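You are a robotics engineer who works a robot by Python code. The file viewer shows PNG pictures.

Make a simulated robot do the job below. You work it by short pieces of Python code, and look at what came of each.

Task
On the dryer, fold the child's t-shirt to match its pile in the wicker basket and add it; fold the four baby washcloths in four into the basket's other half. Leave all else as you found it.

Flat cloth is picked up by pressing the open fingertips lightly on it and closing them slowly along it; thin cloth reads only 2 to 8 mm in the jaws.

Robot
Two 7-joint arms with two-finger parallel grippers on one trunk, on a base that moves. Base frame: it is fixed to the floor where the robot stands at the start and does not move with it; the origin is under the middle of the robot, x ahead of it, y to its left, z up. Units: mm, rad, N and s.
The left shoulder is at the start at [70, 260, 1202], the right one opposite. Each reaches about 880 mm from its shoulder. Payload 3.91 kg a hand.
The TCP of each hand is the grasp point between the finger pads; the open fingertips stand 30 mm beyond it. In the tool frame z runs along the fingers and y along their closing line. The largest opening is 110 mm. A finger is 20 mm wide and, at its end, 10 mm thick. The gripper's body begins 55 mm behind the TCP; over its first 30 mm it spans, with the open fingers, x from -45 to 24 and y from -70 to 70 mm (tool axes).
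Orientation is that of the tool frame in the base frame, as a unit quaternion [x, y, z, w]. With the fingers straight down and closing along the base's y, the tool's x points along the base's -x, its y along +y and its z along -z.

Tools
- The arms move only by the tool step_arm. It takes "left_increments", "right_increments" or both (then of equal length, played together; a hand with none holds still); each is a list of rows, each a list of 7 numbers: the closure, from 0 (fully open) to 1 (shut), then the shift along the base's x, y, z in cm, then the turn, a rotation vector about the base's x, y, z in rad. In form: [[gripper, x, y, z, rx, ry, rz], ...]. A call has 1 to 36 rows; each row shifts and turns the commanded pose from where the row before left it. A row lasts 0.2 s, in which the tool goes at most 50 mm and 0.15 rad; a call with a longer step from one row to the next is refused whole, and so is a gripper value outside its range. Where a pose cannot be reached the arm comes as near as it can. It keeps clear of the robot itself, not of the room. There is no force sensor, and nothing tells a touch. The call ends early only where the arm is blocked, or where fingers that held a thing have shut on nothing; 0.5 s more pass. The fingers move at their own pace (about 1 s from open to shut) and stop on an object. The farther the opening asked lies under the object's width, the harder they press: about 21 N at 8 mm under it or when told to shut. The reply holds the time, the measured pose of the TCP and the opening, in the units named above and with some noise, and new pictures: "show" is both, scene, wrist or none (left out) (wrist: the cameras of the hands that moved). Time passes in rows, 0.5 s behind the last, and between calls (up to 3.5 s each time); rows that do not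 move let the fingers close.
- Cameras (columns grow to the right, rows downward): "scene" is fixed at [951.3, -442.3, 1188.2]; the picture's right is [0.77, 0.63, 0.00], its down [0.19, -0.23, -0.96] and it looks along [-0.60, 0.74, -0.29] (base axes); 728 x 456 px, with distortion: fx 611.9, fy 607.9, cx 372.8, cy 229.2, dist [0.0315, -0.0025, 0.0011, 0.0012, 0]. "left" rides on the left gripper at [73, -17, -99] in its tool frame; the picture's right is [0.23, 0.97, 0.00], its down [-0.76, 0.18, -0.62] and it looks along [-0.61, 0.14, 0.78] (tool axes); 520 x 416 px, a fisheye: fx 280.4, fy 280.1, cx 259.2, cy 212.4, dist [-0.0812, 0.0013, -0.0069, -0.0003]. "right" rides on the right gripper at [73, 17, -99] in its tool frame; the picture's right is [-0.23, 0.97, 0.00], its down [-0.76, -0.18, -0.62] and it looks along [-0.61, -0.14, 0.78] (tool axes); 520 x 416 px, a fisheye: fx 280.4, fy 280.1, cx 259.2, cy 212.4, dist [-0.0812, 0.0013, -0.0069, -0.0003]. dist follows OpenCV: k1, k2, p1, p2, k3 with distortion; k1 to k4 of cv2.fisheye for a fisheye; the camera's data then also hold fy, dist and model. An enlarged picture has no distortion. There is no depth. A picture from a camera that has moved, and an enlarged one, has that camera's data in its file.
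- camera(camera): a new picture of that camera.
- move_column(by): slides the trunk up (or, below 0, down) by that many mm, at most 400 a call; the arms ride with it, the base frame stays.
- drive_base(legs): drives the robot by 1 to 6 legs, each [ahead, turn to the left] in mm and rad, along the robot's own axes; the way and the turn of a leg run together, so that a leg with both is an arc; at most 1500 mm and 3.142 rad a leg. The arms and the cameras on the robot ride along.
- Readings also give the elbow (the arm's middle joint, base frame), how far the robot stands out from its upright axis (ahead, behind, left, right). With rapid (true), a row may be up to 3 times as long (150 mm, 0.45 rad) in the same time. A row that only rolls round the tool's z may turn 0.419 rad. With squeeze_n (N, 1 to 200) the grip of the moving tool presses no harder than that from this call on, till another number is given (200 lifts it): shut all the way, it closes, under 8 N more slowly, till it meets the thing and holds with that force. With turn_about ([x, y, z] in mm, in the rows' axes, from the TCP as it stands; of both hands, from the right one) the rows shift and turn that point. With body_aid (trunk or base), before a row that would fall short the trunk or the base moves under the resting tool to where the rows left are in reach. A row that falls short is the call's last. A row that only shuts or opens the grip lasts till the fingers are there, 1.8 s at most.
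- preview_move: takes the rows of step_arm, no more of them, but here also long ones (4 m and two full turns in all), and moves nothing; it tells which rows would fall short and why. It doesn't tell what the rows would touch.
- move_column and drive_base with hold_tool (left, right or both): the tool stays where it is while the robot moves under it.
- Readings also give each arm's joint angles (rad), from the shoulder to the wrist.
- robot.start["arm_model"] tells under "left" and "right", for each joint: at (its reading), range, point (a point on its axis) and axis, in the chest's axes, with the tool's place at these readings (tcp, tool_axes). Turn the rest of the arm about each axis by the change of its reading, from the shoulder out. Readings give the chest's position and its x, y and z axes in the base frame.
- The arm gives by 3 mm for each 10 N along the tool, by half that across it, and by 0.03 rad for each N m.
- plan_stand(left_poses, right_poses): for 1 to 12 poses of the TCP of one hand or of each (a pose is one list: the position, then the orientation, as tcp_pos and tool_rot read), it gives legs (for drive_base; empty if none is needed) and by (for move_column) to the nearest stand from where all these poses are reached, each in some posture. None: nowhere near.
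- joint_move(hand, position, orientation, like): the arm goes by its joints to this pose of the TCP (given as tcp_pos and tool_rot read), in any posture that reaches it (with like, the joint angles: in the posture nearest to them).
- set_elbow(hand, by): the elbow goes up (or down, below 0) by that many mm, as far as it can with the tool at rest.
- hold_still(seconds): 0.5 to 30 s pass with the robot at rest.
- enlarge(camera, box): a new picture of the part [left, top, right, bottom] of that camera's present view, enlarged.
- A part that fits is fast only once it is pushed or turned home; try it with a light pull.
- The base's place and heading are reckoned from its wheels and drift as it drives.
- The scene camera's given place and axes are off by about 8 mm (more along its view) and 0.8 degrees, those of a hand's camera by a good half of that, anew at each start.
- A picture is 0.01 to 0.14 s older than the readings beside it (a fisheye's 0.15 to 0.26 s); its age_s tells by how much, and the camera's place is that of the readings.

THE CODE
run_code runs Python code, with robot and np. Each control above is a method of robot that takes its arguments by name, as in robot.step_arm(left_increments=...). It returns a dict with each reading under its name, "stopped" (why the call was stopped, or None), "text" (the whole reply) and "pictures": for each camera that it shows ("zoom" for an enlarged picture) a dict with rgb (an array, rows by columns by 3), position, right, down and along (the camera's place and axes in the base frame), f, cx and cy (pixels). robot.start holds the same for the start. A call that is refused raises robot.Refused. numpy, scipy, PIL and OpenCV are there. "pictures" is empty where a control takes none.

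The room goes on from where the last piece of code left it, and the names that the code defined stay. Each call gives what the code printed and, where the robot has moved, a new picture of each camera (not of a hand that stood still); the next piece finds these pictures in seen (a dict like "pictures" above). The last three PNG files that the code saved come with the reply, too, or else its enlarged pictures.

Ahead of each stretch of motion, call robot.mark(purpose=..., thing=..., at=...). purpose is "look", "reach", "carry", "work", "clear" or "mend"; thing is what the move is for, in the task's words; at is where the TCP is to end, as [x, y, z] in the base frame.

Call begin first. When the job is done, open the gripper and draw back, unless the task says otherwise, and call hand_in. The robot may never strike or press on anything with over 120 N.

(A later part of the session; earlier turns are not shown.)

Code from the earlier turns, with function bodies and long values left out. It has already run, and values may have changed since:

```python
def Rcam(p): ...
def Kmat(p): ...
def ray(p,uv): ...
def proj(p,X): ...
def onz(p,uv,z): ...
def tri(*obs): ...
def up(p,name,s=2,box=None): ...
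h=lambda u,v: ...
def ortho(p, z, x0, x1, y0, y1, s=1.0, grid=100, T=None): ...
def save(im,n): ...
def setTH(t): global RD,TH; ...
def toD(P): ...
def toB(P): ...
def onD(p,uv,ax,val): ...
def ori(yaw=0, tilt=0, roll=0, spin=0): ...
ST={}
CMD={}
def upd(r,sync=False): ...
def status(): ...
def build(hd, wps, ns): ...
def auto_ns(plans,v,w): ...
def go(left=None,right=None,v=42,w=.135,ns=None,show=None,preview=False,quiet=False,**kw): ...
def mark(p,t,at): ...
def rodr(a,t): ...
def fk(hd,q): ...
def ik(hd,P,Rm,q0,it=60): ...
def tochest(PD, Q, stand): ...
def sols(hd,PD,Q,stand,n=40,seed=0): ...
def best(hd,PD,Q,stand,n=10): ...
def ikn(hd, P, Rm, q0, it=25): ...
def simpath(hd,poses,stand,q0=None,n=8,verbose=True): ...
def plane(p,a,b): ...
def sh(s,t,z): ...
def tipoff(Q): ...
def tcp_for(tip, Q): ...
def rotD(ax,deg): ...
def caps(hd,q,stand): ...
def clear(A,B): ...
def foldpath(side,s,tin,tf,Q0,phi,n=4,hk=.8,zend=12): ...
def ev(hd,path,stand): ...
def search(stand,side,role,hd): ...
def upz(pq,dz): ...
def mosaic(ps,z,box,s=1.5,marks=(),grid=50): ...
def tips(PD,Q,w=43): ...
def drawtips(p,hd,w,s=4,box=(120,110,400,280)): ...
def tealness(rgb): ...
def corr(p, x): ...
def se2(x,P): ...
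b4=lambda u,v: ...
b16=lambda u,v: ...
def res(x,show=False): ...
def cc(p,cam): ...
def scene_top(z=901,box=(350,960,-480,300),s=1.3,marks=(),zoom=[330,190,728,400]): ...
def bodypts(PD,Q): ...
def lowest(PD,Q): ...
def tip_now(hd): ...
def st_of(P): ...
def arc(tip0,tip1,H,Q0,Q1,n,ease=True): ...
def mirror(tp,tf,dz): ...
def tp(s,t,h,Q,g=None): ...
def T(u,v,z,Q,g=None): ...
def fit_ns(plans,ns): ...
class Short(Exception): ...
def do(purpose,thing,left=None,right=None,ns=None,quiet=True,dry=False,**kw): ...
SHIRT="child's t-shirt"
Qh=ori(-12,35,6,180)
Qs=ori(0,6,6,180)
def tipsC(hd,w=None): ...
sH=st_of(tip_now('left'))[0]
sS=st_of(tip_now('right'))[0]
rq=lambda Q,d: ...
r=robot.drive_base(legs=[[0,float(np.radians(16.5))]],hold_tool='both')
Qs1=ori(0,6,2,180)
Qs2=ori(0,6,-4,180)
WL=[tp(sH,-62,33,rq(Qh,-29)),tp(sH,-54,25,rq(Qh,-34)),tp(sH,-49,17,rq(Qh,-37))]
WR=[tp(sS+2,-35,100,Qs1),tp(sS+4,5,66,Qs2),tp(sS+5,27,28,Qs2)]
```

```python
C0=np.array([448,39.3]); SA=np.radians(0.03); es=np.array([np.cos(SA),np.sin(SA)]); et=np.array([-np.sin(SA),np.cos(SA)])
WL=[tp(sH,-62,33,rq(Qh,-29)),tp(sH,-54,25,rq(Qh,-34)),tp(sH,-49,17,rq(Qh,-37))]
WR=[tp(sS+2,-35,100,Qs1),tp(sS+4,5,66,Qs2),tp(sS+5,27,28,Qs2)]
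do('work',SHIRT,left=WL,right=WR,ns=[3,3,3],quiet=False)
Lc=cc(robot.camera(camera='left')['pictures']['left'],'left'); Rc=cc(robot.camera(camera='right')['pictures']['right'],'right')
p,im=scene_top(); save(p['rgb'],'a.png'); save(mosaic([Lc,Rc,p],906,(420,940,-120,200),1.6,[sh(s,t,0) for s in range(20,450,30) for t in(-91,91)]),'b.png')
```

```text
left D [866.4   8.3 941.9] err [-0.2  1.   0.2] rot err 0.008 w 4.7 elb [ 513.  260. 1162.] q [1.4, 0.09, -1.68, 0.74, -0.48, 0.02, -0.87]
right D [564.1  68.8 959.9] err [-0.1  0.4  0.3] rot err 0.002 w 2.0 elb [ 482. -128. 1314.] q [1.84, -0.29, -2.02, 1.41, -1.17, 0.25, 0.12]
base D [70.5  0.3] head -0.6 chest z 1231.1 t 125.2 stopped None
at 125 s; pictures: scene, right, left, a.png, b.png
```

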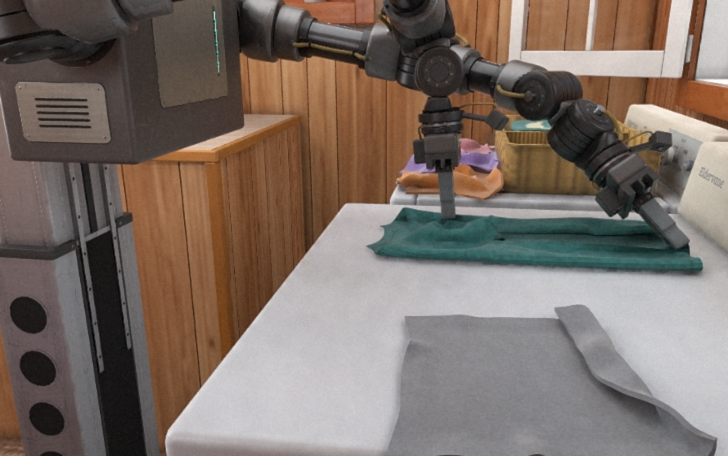

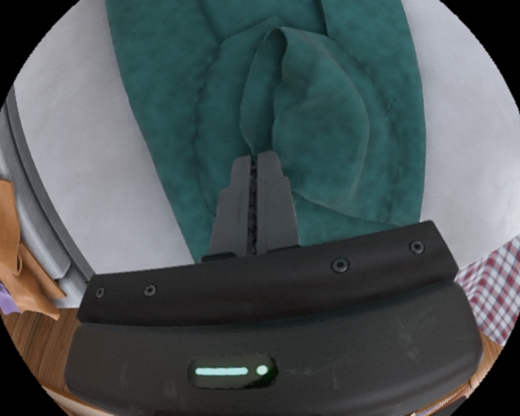

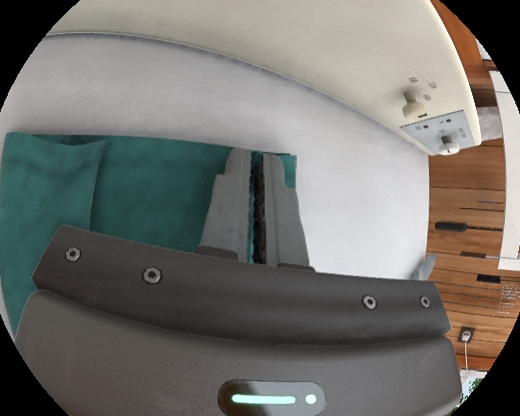

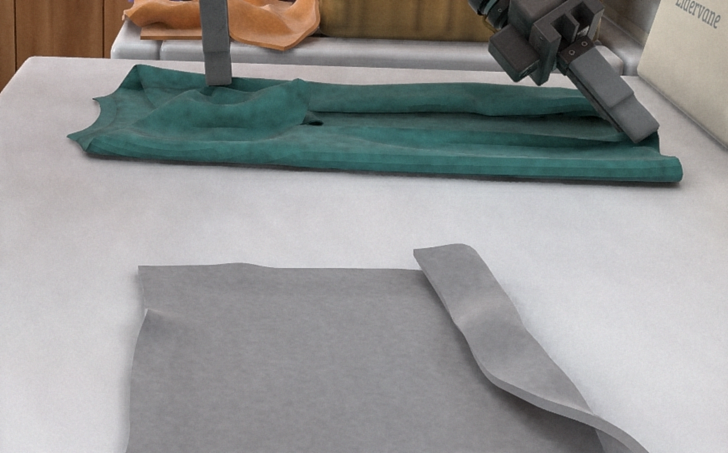

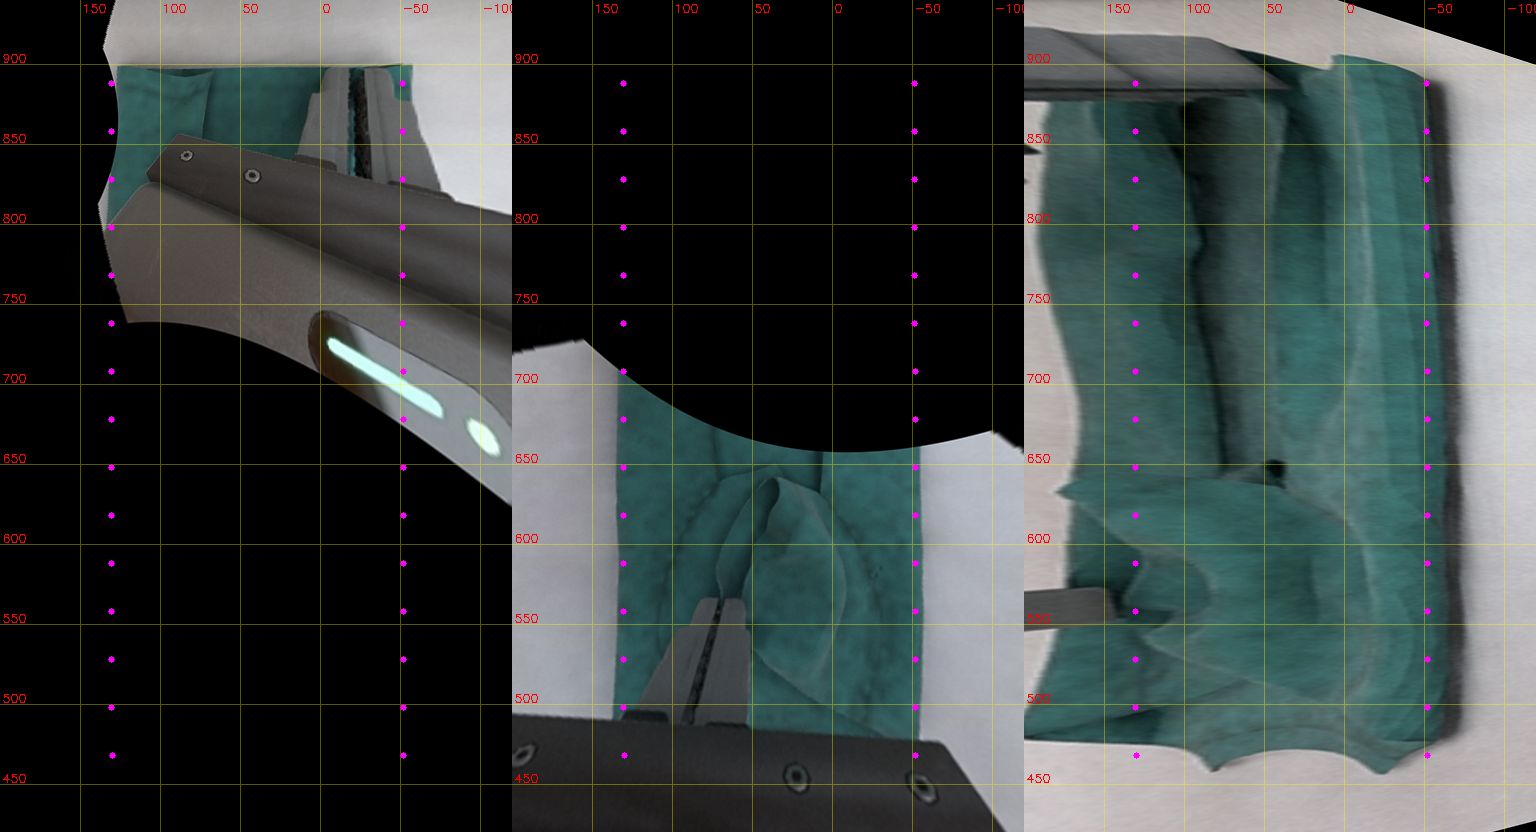

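```python
do('work',SHIRT,left=[tp(sH,-43,14,rq(Qh,-37))],right=[tp(sS+5,39,19,Qs2)],ns=[3])
do('clear',SHIRT,left=[tp(sH,-36,16,rq(Qh,-37),.8),tp(sH-15,0,65,rq(Qh,-26),.7),T(760,150,1040,ori(-35,35,-8,180),.62)],right=[tp(sS+5,46,20,Qs2,.78),tp(sS+3,50,65,Qs1,.7),T(530,20,1010,ori(25,12,10,180),.62)],ns=[3,3,4],quiet=False)
Lc=cc(robot.camera(camera='left')['pictures']['left'],'left'); Rc=cc(robot.camera(camera='right')['pictures']['right'],'right')
p,im=scene_top(); save(p['rgb'],'a.png'); save(mosaic([Lc,Rc],908,(420,940,-120,200),1.6,[sh(s,t,0) for s in range(20,450,30) for t in(-91,91)]),'b.png')
```

```text
left D [ 753.2  160.3 1069.2] err [-0.6  0.9  0.3] rot err 0.003 w 40.6 elb [ 472.  432. 1296.] q [1.78, 0.56, -1.78, 1.46, -0.87, 0.13, -1.23]
right D [ 532.6   17.4 1040.8] err [-1.1  1.4  0.2] rot err 0.003 w 42.9 elb [ 487. -271. 1373.] q [1.98, 0.1, -1.89, 1.91, -0.96, 0.12, -0.18]
base D [70.4  0.3] head -0.6 chest z 1231.5 t 129.7 stopped None
at 130 s; pictures: scene, right, left, a.png, b.png
```

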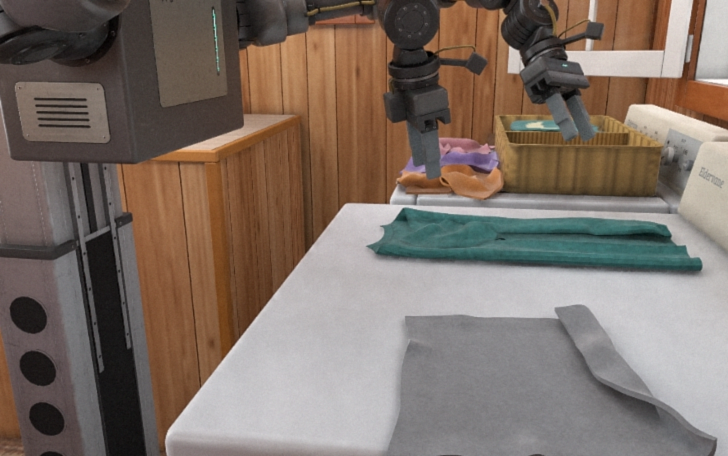

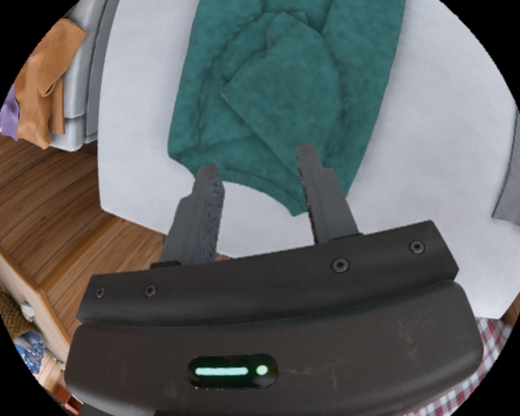

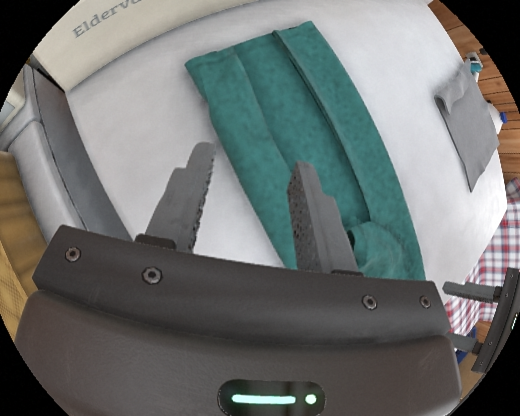

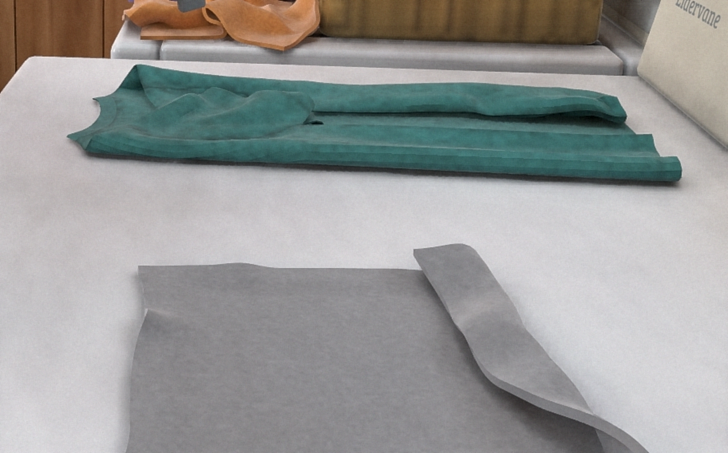

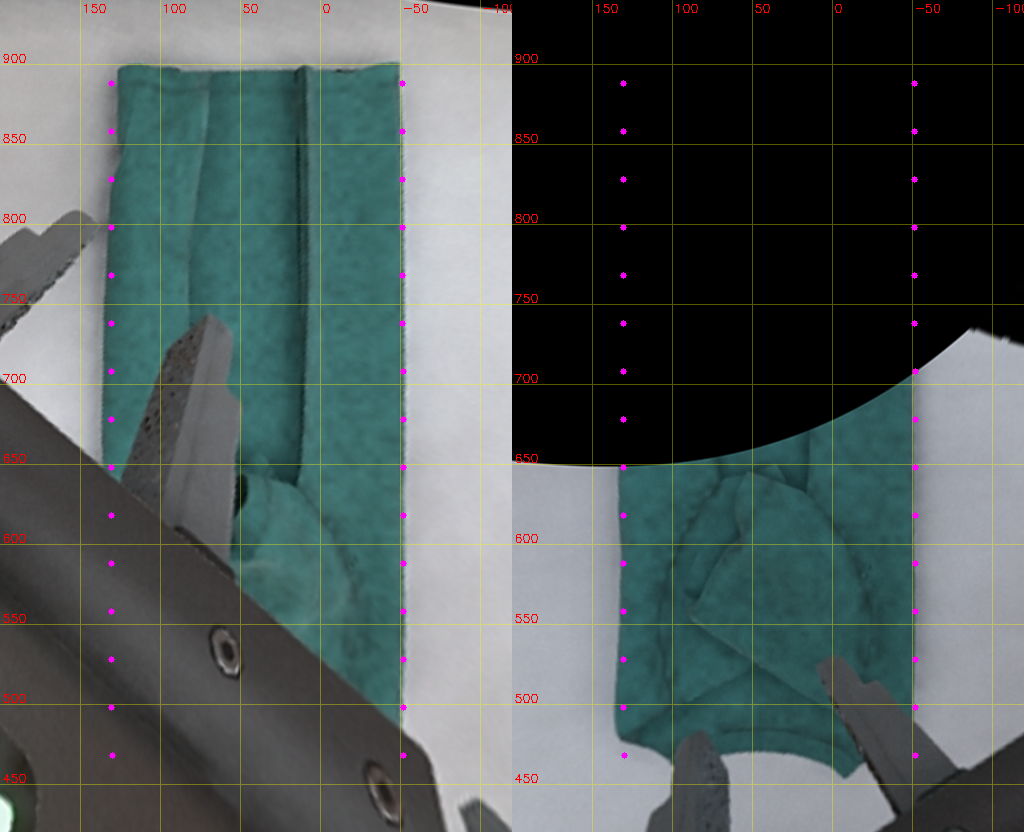

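```python
rv=lambda Q,d: rotD([0,1,0],d)*Q
QL0=ori(-90,28,0,180); QR0=ori(90,28,0,180); stand=(70,0,-.6,1231)
for hd,Q0,v in(('left',QL0,110),('right',QR0,-19)):
    simpath(hd,[T(480,v,960,rv(Q0,-6))[:2],T(480,v,901,rv(Q0,-6))[:2],T(440,v,1000,rv(Q0,-10))[:2],T(420,v,1090,rv(Q0,-5))[:2],T(540,v,1100,rv(Q0,0))[:2],T(700,v,935,rv(Q0,25))[:2],T(740,v,935,rv(Q0,15))[:2]],stand)
```

```text
left [477. 117. 990.] worst 0.000 end 0.000 margin 0.16 [ 1.7  0.7 -1.9  2.3 -0.9 -0.2 -1.6] [ 455.  470. 1278.]
   left [477. 117. 931.] worst 0.000 end 0.000 margin 0.17 [ 1.6  0.7 -1.9  2.3 -0.8 -0.3 -1.7] [ 460.  468. 1230.]
   left [ 435.  117. 1030.] worst 0.025 end 0.025 margin 0.00 [ 2.3  0.4 -2.6  2.5 -0.2 -0.3 -1.5] [ 429.  384. 1447.]
   left [ 417.  117. 1120.] worst 0.025 end 0.023 margin 0.00 [ 2.6  0.4 -2.6  2.5 -0.2  0.1 -1.3] [ 340.  391. 1527.]
   left [ 540.  117. 1130.] worst 0.000 end 0.000 margin 0.05 [ 2.3  0.6 -2.2  2.1 -0.6  0.4 -1.5] [ 408.  440. 1434.]
   left [713. 117. 962.] worst 0.000 end 0.000 margin 0.13 [ 1.7  0.1 -2.4  0.7 -0.7  1.3 -2. ] [ 522.  257. 1243.]
   left [748. 117. 964.] worst 0.000 end 0.000 margin 0.14 [ 1.6  0.  -2.4  0.5 -0.8  1.2 -2.1] [ 522.  245. 1235.]
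   right [477. -26. 990.] worst 0.000 end 0.000 margin 0.28 [ 1.8  0.3 -2.   2.2 -0.7 -0.2 -1.4] [ 492. -362. 1319.]
   right [477. -26. 931.] worst 0.000 end 0.000 margin 0.29 [ 1.7  0.3 -2.   2.2 -0.7 -0.3 -1.5] [ 502. -359. 1265.]
   right [ 435.  -26. 1030.] worst 0.000 end 0.000 margin 0.09 [ 2.   0.3 -1.9  2.4 -0.8 -0.3 -1.2] [ 482. -342. 1367.]
   right [ 417.  -26. 1120.] worst 0.000 end 0.000 margin 0.08 [ 2.2  0.3 -1.9  2.4 -0.7  0.  -1. ] [ 432. -365. 1447.]
   right [ 540.  -26. 1130.] worst 0.000 end 0.000 margin 0.14 [ 2.1  0.4 -1.9  2.  -0.7  0.4 -1.4] [ 449. -372. 1417.]
   right [713. -26. 962.] worst 0.000 end 0.000 margin 0.10 [ 1.6 -0.1 -2.5  0.5 -0.5  1.4 -1.7] [ 510. -191. 1219.]
   right [748. -26. 964.] worst 0.000 end 0.000 margin 0.08 [ 1.6 -0.1 -2.5  0.4 -0.4  1.3 -1.7] [ 510. -190. 1218.]
at 130 s; pictures: none, as the robot has not moved
```

```python
for hd,Q0,v in(('left',QL0,110),('right',QR0,-19)):
    simpath(hd,[T(480,v,960,rv(Q0,-6))[:2],T(480,v,901,rv(Q0,-6))[:2],T(450,v,980,rv(Q0,8))[:2],T(420,v,1080,rv(Q0,20))[:2],T(540,v,1100,rv(Q0,20))[:2],T(700,v,935,rv(Q0,25))[:2]],stand)
do('reach',SHIRT,left=[T(600,140,1000,ori(-65,32,-2,180),.7),T(482,112,952,rv(QL0,-6),.71)],right=[T(500,-10,985,ori(58,20,5,180),.7),T(482,-19,952,rv(QR0,-6),.71)],ns=[5,5],quiet=False)
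Lc=cc(robot.camera(camera='left')['pictures']['left'],'left'); Rc=cc(robot.camera(camera='right')['pictures']['right'],'right')
save(mosaic([Lc,Rc],904,(400,700,-100,180),2.6,tipsC('left')+tipsC('right')),'a.png')
```

```text
left [477. 117. 990.] worst 0.000 end 0.000 margin 0.16 [ 1.7  0.7 -1.9  2.3 -0.9 -0.2 -1.6] [ 455.  470. 1278.]
   left [477. 117. 931.] worst 0.000 end 0.000 margin 0.17 [ 1.6  0.7 -1.9  2.3 -0.8 -0.3 -1.7] [ 460.  468. 1230.]
   left [ 454.  117. 1010.] worst 0.000 end 0.000 margin 0.21 [ 1.8  0.7 -1.8  2.3 -0.9  0.1 -1.5] [ 452.  472. 1290.]
   left [ 430.  117. 1108.] worst 0.000 end 0.000 margin 0.21 [ 2.   0.7 -1.7  2.3 -0.9  0.6 -1.2] [ 431.  479. 1343.]
   left [ 550.  117. 1128.] worst 0.000 end 0.000 margin 0.30 [ 2.   0.6 -1.8  1.8 -1.   0.8 -1.6] [ 454.  432. 1362.]
   left [713. 117. 962.] worst 0.000 end 0.000 margin 0.14 [ 1.6  0.  -2.4  0.6 -0.8  1.4 -2.1] [ 522.  249. 1237.]
   right [477. -26. 990.] worst 0.000 end 0.000 margin 0.28 [ 1.8  0.3 -2.   2.2 -0.7 -0.2 -1.4] [ 492. -362. 1319.]
   right [477. -26. 931.] worst 0.000 end 0.000 margin 0.29 [ 1.7  0.3 -2.   2.2 -0.7 -0.3 -1.5] [ 502. -359. 1265.]
   right [ 454.  -26. 1010.] worst 0.000 end 0.000 margin 0.32 [ 1.9  0.4 -1.9  2.2 -0.7  0.1 -1.3] [ 488. -374. 1322.]
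   right [ 430.  -26. 1108.] worst 0.000 end 0.000 margin 0.33 [ 2.   0.4 -1.8  2.2 -0.7  0.5 -1.1] [ 465. -392. 1371.]
   right [ 550.  -26. 1128.] worst 0.000 end 0.000 margin 0.41 [ 2.   0.3 -1.9  1.7 -0.8  0.8 -1.4] [ 472. -358. 1382.]
   right [713. -26. 962.] worst 0.000 end 0.000 margin 0.10 [ 1.6 -0.1 -2.5  0.5 -0.6  1.4 -1.7] [ 510. -191. 1219.]
left D [478.3 120.2 982.7] err [-0.6  1.2  0.6] rot err 0.004 w 31.6 elb [ 451.  474. 1271.] q [1.73, 0.68, -1.87, 2.33, -0.85, -0.16, -1.59]
right D [478.5 -25.4 982.6] err [-0.3  0.6  0.5] rot err 0.003 w 32.0 elb [ 492. -361. 1313.] q [1.83, 0.34, -2.0, 2.22, -0.7, -0.2, -1.4]
base D [70.5  0.3] head -0.6 chest z 1230.6 t 132.1 stopped None
at 132 s; pictures: scene, right, left, a.png
```

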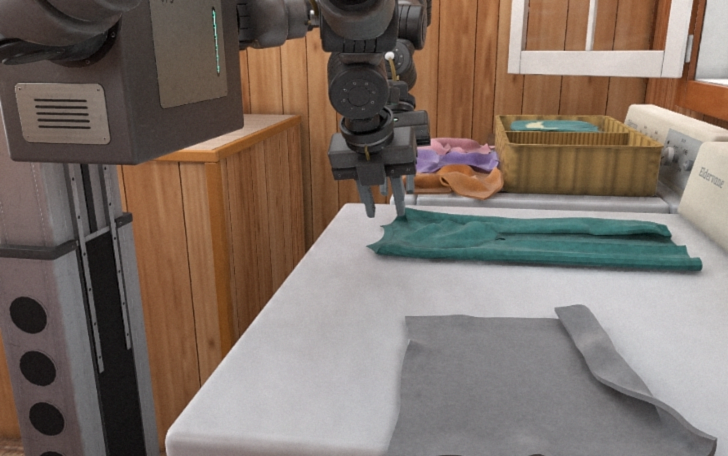

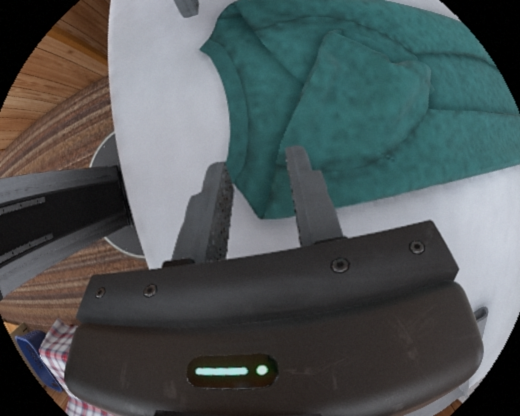

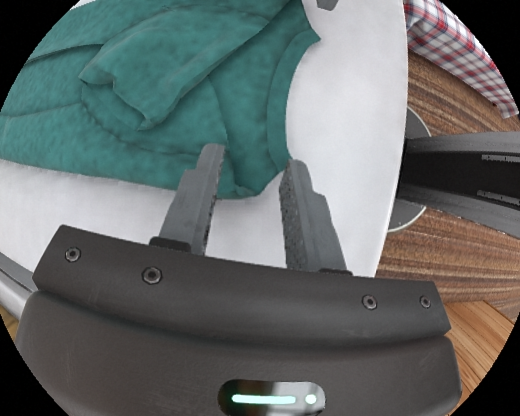

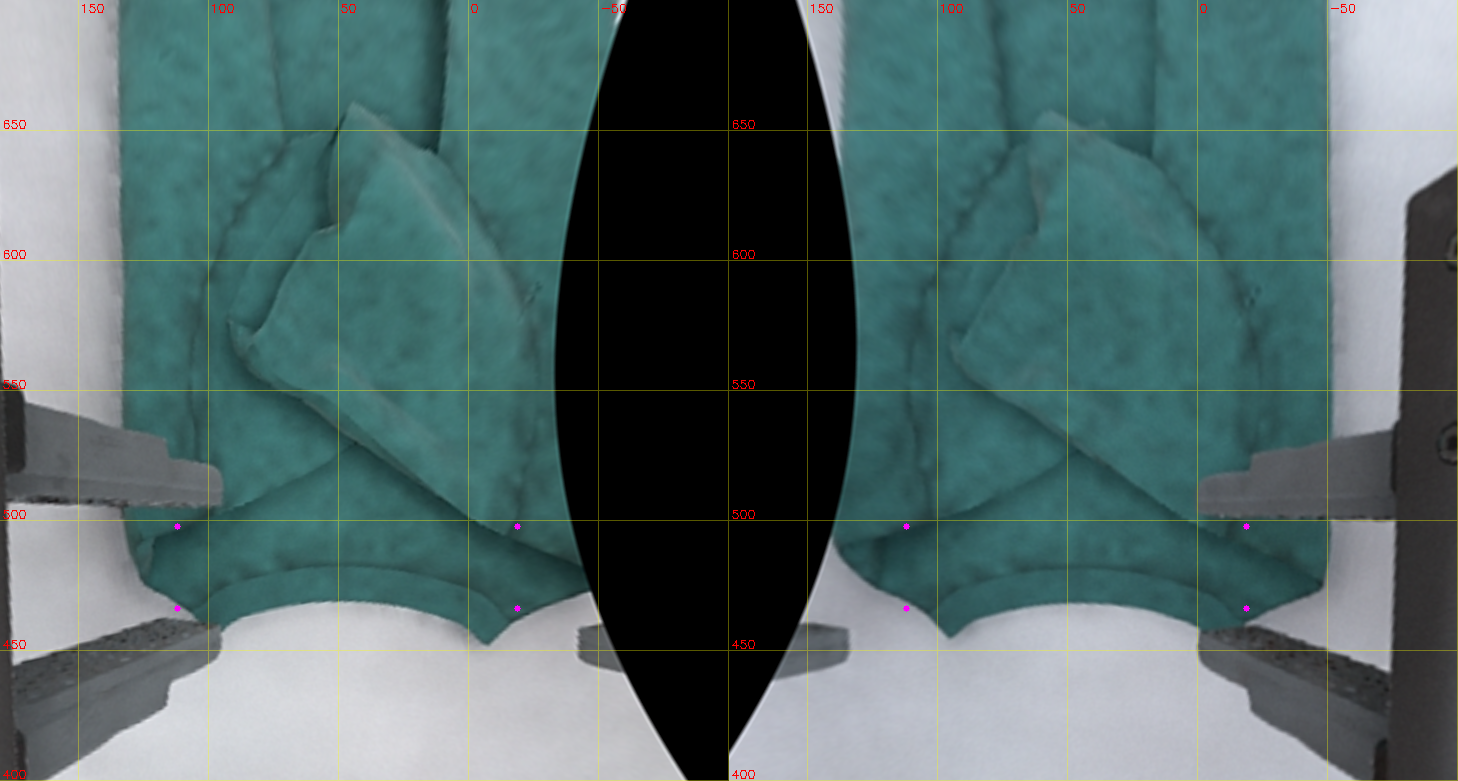

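```python
QLs,QRs=rv(QL0,-8),rv(QR0,-8)
do('reach',SHIRT,left=[T(481,112,915,QLs,.7),T(481,112,901,QLs,.7)],right=[T(476,-26,915,QRs,.7),T(476,-26,901,QRs,.7)],ns=[2,2],quiet=False)
do('work',SHIRT,left=[T(490,112,901.5,QLs,1),(None,None,1)],right=[T(485,-26,901.5,QRs,1),(None,None,1)],ns=[6,2],quiet=False)
z=robot.enlarge(camera='scene',box=[330,190,470,280])
```

```text
left D [475.7 120.5 933.8] err [-1.1  1.4  2.9] rot err 0.005 w 31.2 elb [ 455.  473. 1232.] q [1.61, 0.68, -1.92, 2.29, -0.79, -0.3, -1.71]
right D [470.4 -32.4 933.9] err [-1.4  0.6  3. ] rot err 0.004 w 31.6 elb [ 499. -365. 1266.] q [1.71, 0.35, -2.05, 2.22, -0.67, -0.36, -1.5]
base D [70.5  0.3] head -0.6 chest z 1231.6 t 133.3 stopped None
left D [485.1 120.1 932.8] err [-0.7  1.1  1.4] rot err 0.008 w 2.3 elb [ 454.  473. 1231.] q [1.6, 0.68, -1.92, 2.27, -0.78, -0.28, -1.74]
right D [479.7 -32.  933.2] err [-1.1  1.   1.8] rot err 0.003 w 5.5 elb [ 498. -366. 1266.] q [1.71, 0.35, -2.04, 2.19, -0.67, -0.34, -1.52]
base D [70.5  0.3] head -0.6 chest z 1231.4 t 140.2 stopped None
at 140 s; pictures: scene, right, left, 213_zoom.png
```

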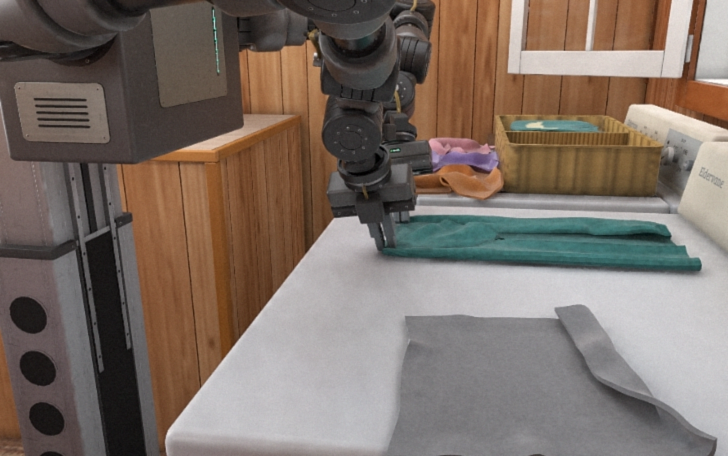

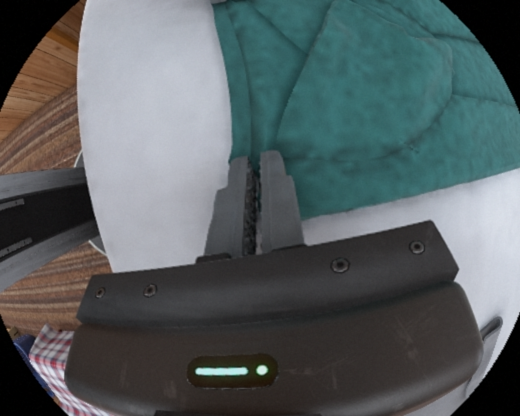

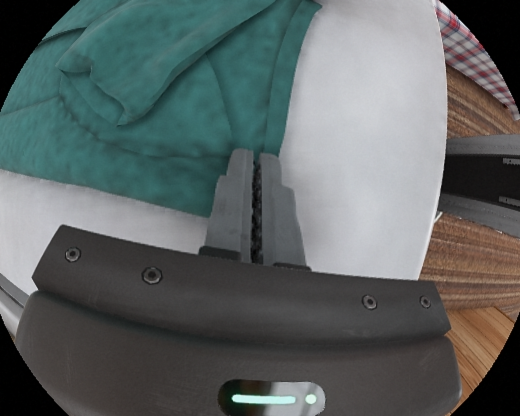

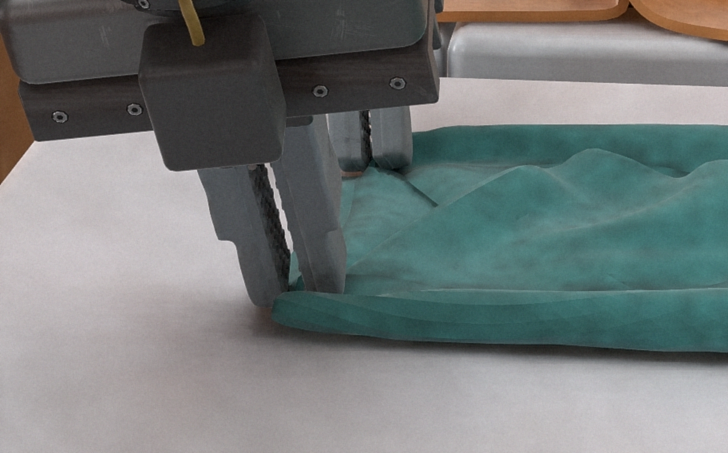

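```python
def two(u,z,th,g=None,dv=0): return T(u+2.5,112+dv,z,rv(QL0,th),g),T(u-2.5,-26+dv,z,rv(QR0,th),g)
W=[two(478,925,-4),two(445,985,8),two(418,1050,18),two(412,1075,20)]
do('work',SHIRT,left=[w[0] for w in W],right=[w[1] for w in W],ns=[2,3,3,2],quiet=False)
p,im=scene_top(zoom=[300,90,728,340]); save(p['rgb'],'a.png'); save(im,'b.png')
```

```text
left D [ 424.2  120.5 1104.4] err [-0.6  1.4  1. ] rot err 0.004 w 2.0 elb [ 426.  483. 1341.] q [1.95, 0.72, -1.73, 2.29, -0.87, 0.55, -1.24]
right D [ 419.3  -32.2 1103.7] err [-0.5  0.9  0.3] rot err 0.003 w 2.0 elb [ 459. -397. 1375.] q [2.01, 0.44, -1.82, 2.2, -0.68, 0.46, -1.08]
base D [70.5  0.3] head -0.6 chest z 1231.1 t 142.7 stopped None
at 143 s; pictures: scene, right, left, a.png, b.png
```

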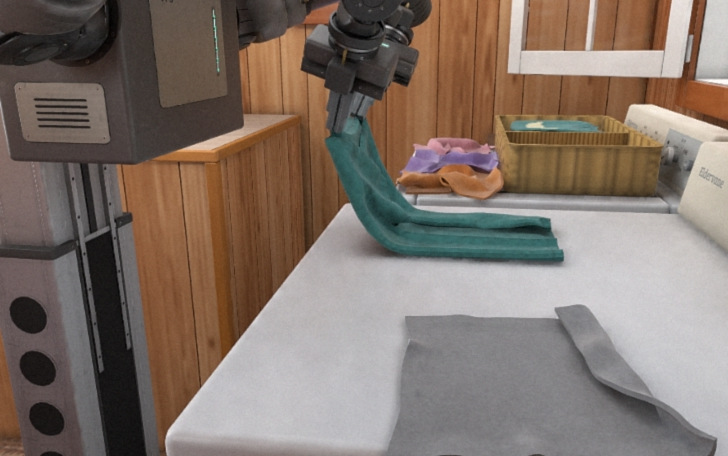

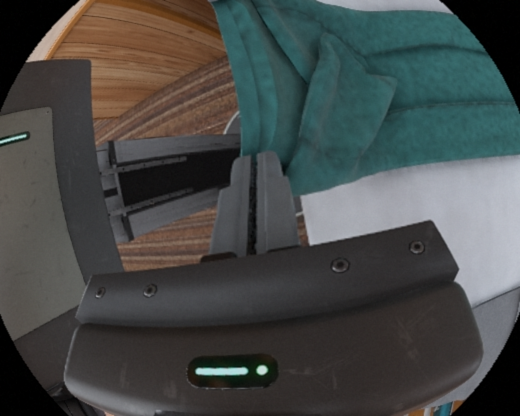

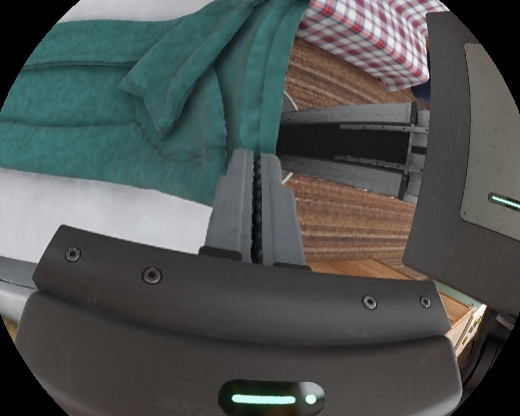

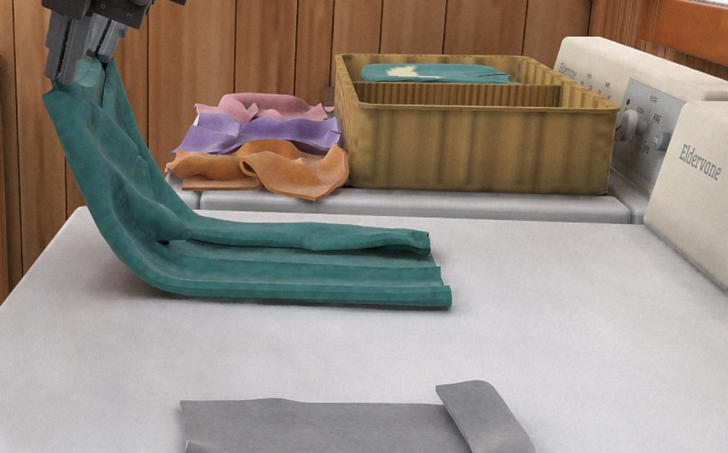

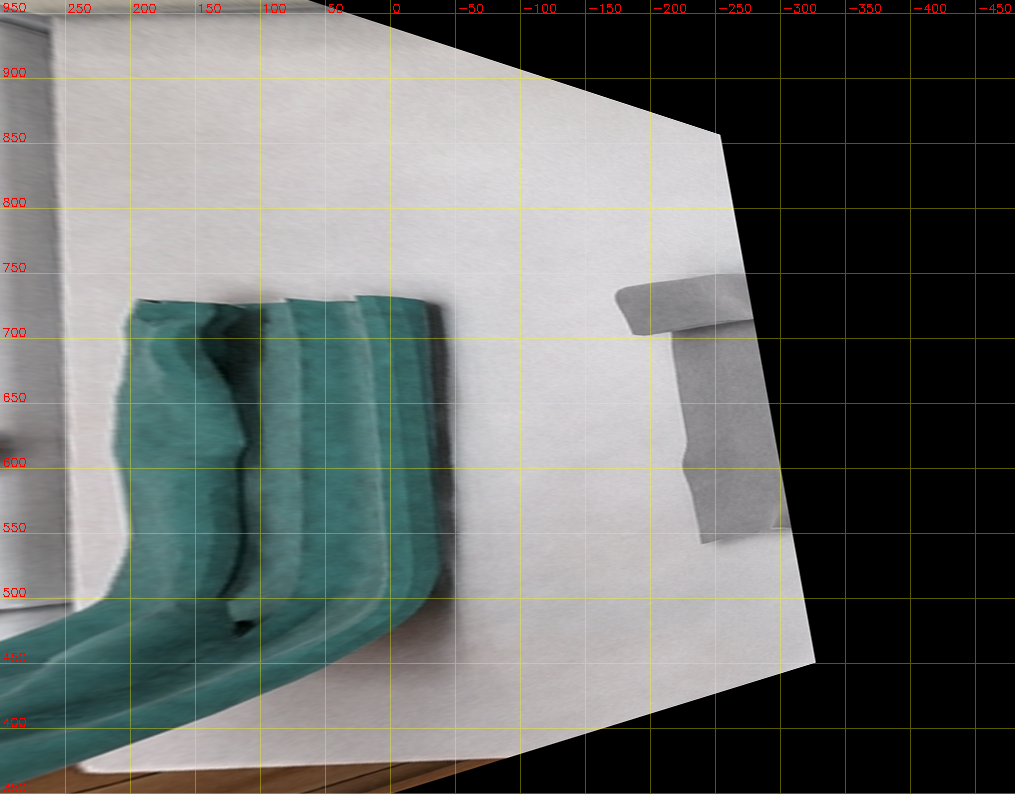

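```python
Lc=cc(robot.camera(camera='left')['pictures']['left'],'left'); Rc=cc(robot.camera(camera='right')['pictures']['right'],'right')
eL=toD(onz(Lc,[(20,173),(100,184),(170,196)],910)); eR=toD(onz(Rc,[(510,156),(430,169),(360,183)],910)); print(eL,eR)
dv=(eL[:,1].mean()+eR[:,1].mean())/2-43; print(dv)
dv=float(np.clip(dv,-12,12))
W=[two(505,1085,22,dv=dv*.4),two(595,1066,24,dv=dv*.8),two(660,1018,25,dv=dv),two(692,965,25,dv=dv)]
do('work',SHIRT,left=[w[0] for w in W],right=[w[1] for w in W],ns=[3,3,3,3],quiet=False)
Lc=cc(robot.camera(camera='left')['pictures']['left'],'left'); Rc=cc(robot.camera(camera='right')['pictures']['right'],'right')
p,im=scene_top(zoom=[370,150,630,310]); save(p['rgb'],'a.png'); save(mosaic([Lc,Rc],912,(440,800,-110,200),2.2),'b.png')
```

```text
[[623.4 146.4 910. ]
 [510.4 149.8 910. ]
 [428.5 154.4 910. ]] [[651.3 -43.2 910. ]
 [528.  -49.6 910. ]
 [444.  -55.5 910. ]]
7.40811731252505
left D [706.4 127.9 992.8] err [-0.9  1.5  0.4] rot err 0.004 w 2.0 elb [ 517.  272. 1269.] q [1.73, 0.09, -2.41, 0.75, -0.79, 1.33, -2.01]
right D [701.3 -24.4 992.8] err [-1.   1.2  0.4] rot err 0.007 w 2.0 elb [ 511. -214. 1261.] q [1.71, -0.07, -2.39, 0.7, -0.56, 1.3, -1.69]
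base D [70.5  0.3] head -0.6 chest z 1230.9 t 145.7 stopped None
at 146 s; pictures: scene, right, left, a.png, b.png
```

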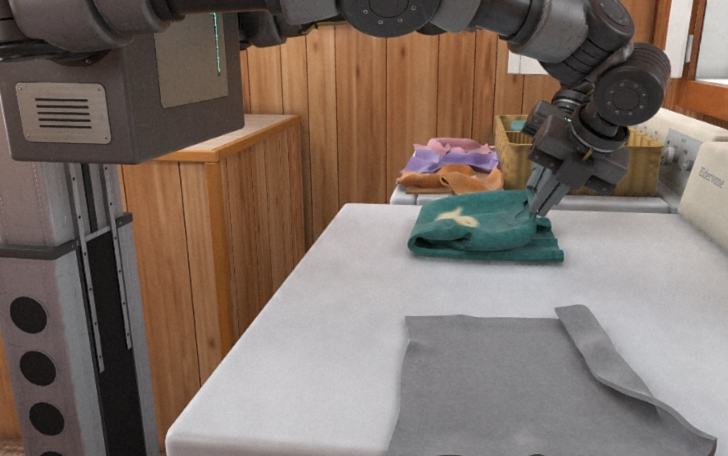

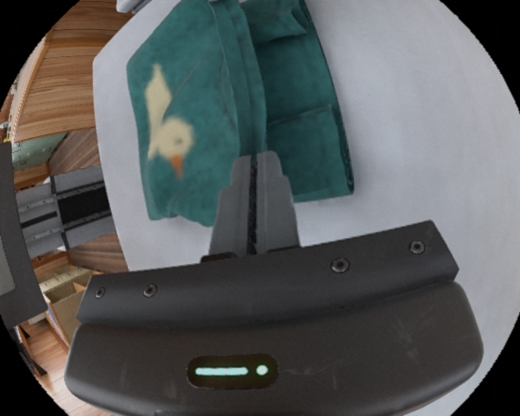

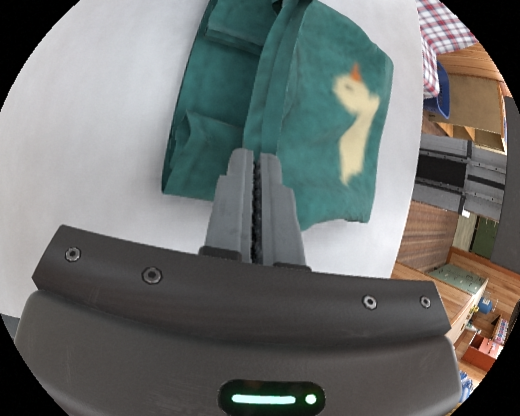

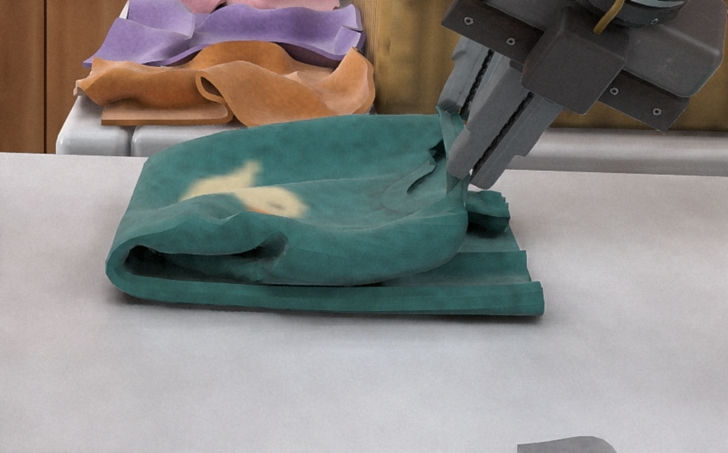

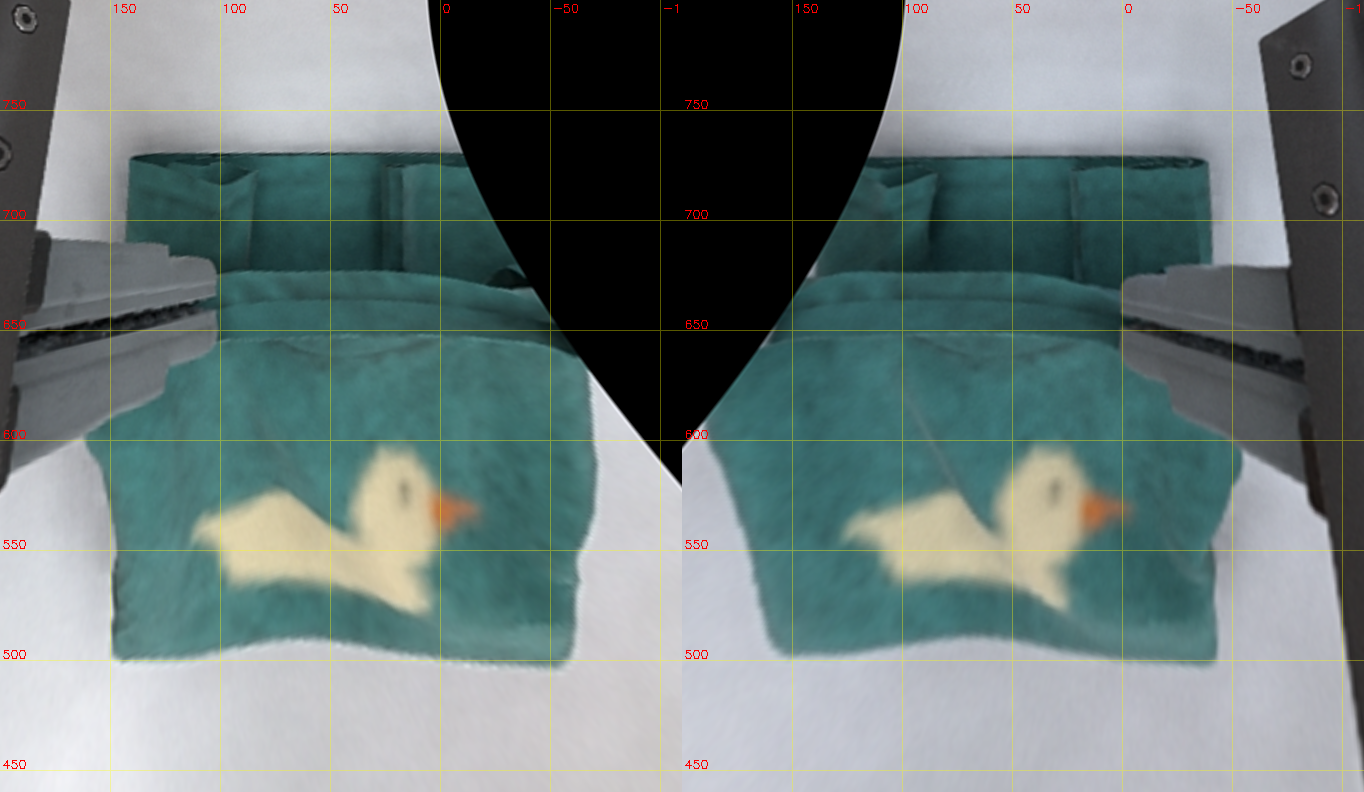

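```python
W=[two(708,945,23,dv=dv),two(717,927,21,dv=dv)]
do('work',SHIRT,left=[w[0] for w in W],right=[w[1] for w in W],ns=[2,2],quiet=False)
z=robot.enlarge(camera='scene',box=[370,150,630,310])
```

```text
left D [730.2 127.  955.3] err [-0.2  0.5  0.1] rot err 0.005 w 2.0 elb [ 519.  255. 1231.] q [1.64, 0.04, -2.47, 0.59, -0.67, 1.33, -1.99]
right D [724.4 -25.1 955.7] err [-1.   0.5  0.5] rot err 0.005 w 2.0 elb [ 509. -196. 1219.] q [1.61, -0.13, -2.47, 0.51, -0.45, 1.32, -1.68]
base D [70.5  0.3] head -0.6 chest z 1230.9 t 147.1 stopped None
at 147 s; pictures: scene, right, left, 229_zoom.png
```

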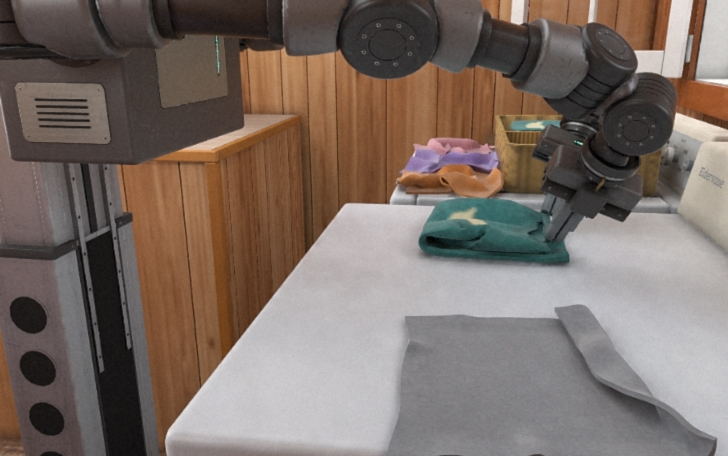

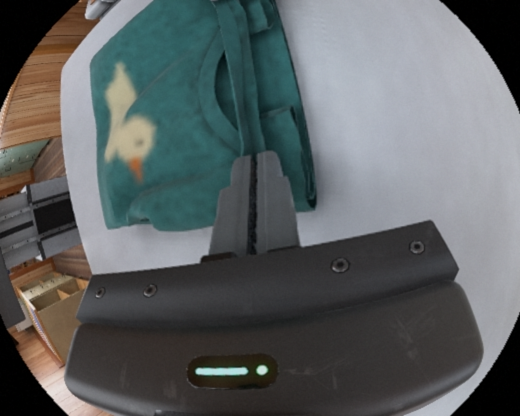

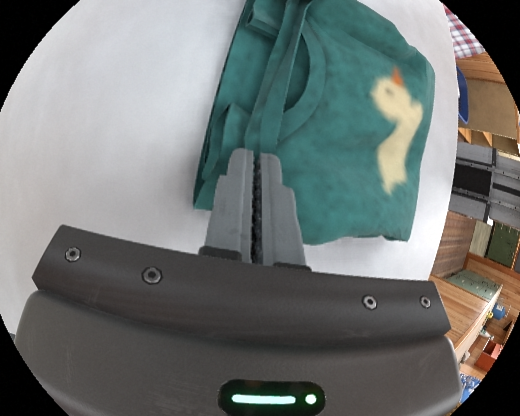

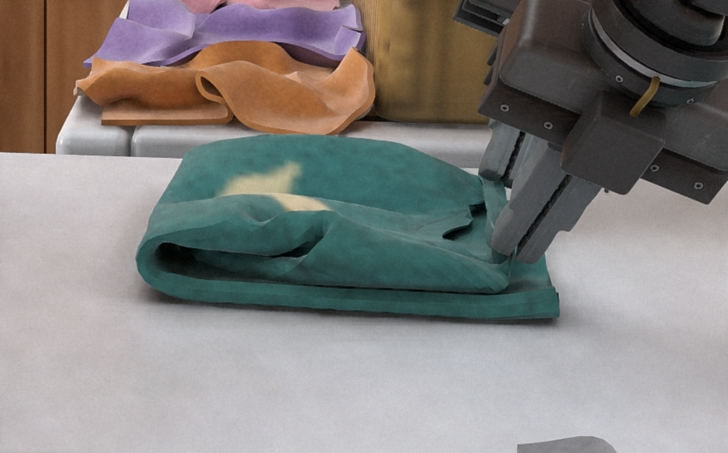

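```python
W=[two(726,927,19,.78,dv=dv),two(738,960,14,.7,dv=dv)]
WL=[w[0] for w in W]+[T(680,165,1040,ori(-65,28,0,180),.6)]; WR=[w[1] for w in W]+[T(660,-110,1040,ori(60,28,0,180),.6)]
do('clear',SHIRT,left=WL,right=WR,ns=[3,2,4],quiet=False)
Lc=cc(robot.camera(camera='left')['pictures']['left'],'left'); Rc=cc(robot.camera(camera='right')['pictures']['right'],'right')
p,im=scene_top(zoom=[370,150,630,310]); save(p['rgb'],'a.png'); save(mosaic([Lc,Rc],918,(460,800,-110,200),2.2),'b.png')
```

```text
left D [ 676.5  172.6 1070.8] err [-0.5  1.3  0.6] rot err 0.006 w 44.9 elb [ 453.  455. 1323.] q [1.88, 0.62, -1.85, 1.66, -0.94, 0.27, -1.55]
right D [ 655.4 -115.1 1070.9] err [-1.1  1.   0.7] rot err 0.005 w 44.5 elb [ 457. -413. 1360.] q [1.99, 0.48, -2.01, 1.76, -0.78, 0.19, -1.26]
base D [70.4  0.3] head -0.6 chest z 1231.1 t 150.6 stopped None
at 151 s; pictures: scene, right, left, a.png, b.png
```

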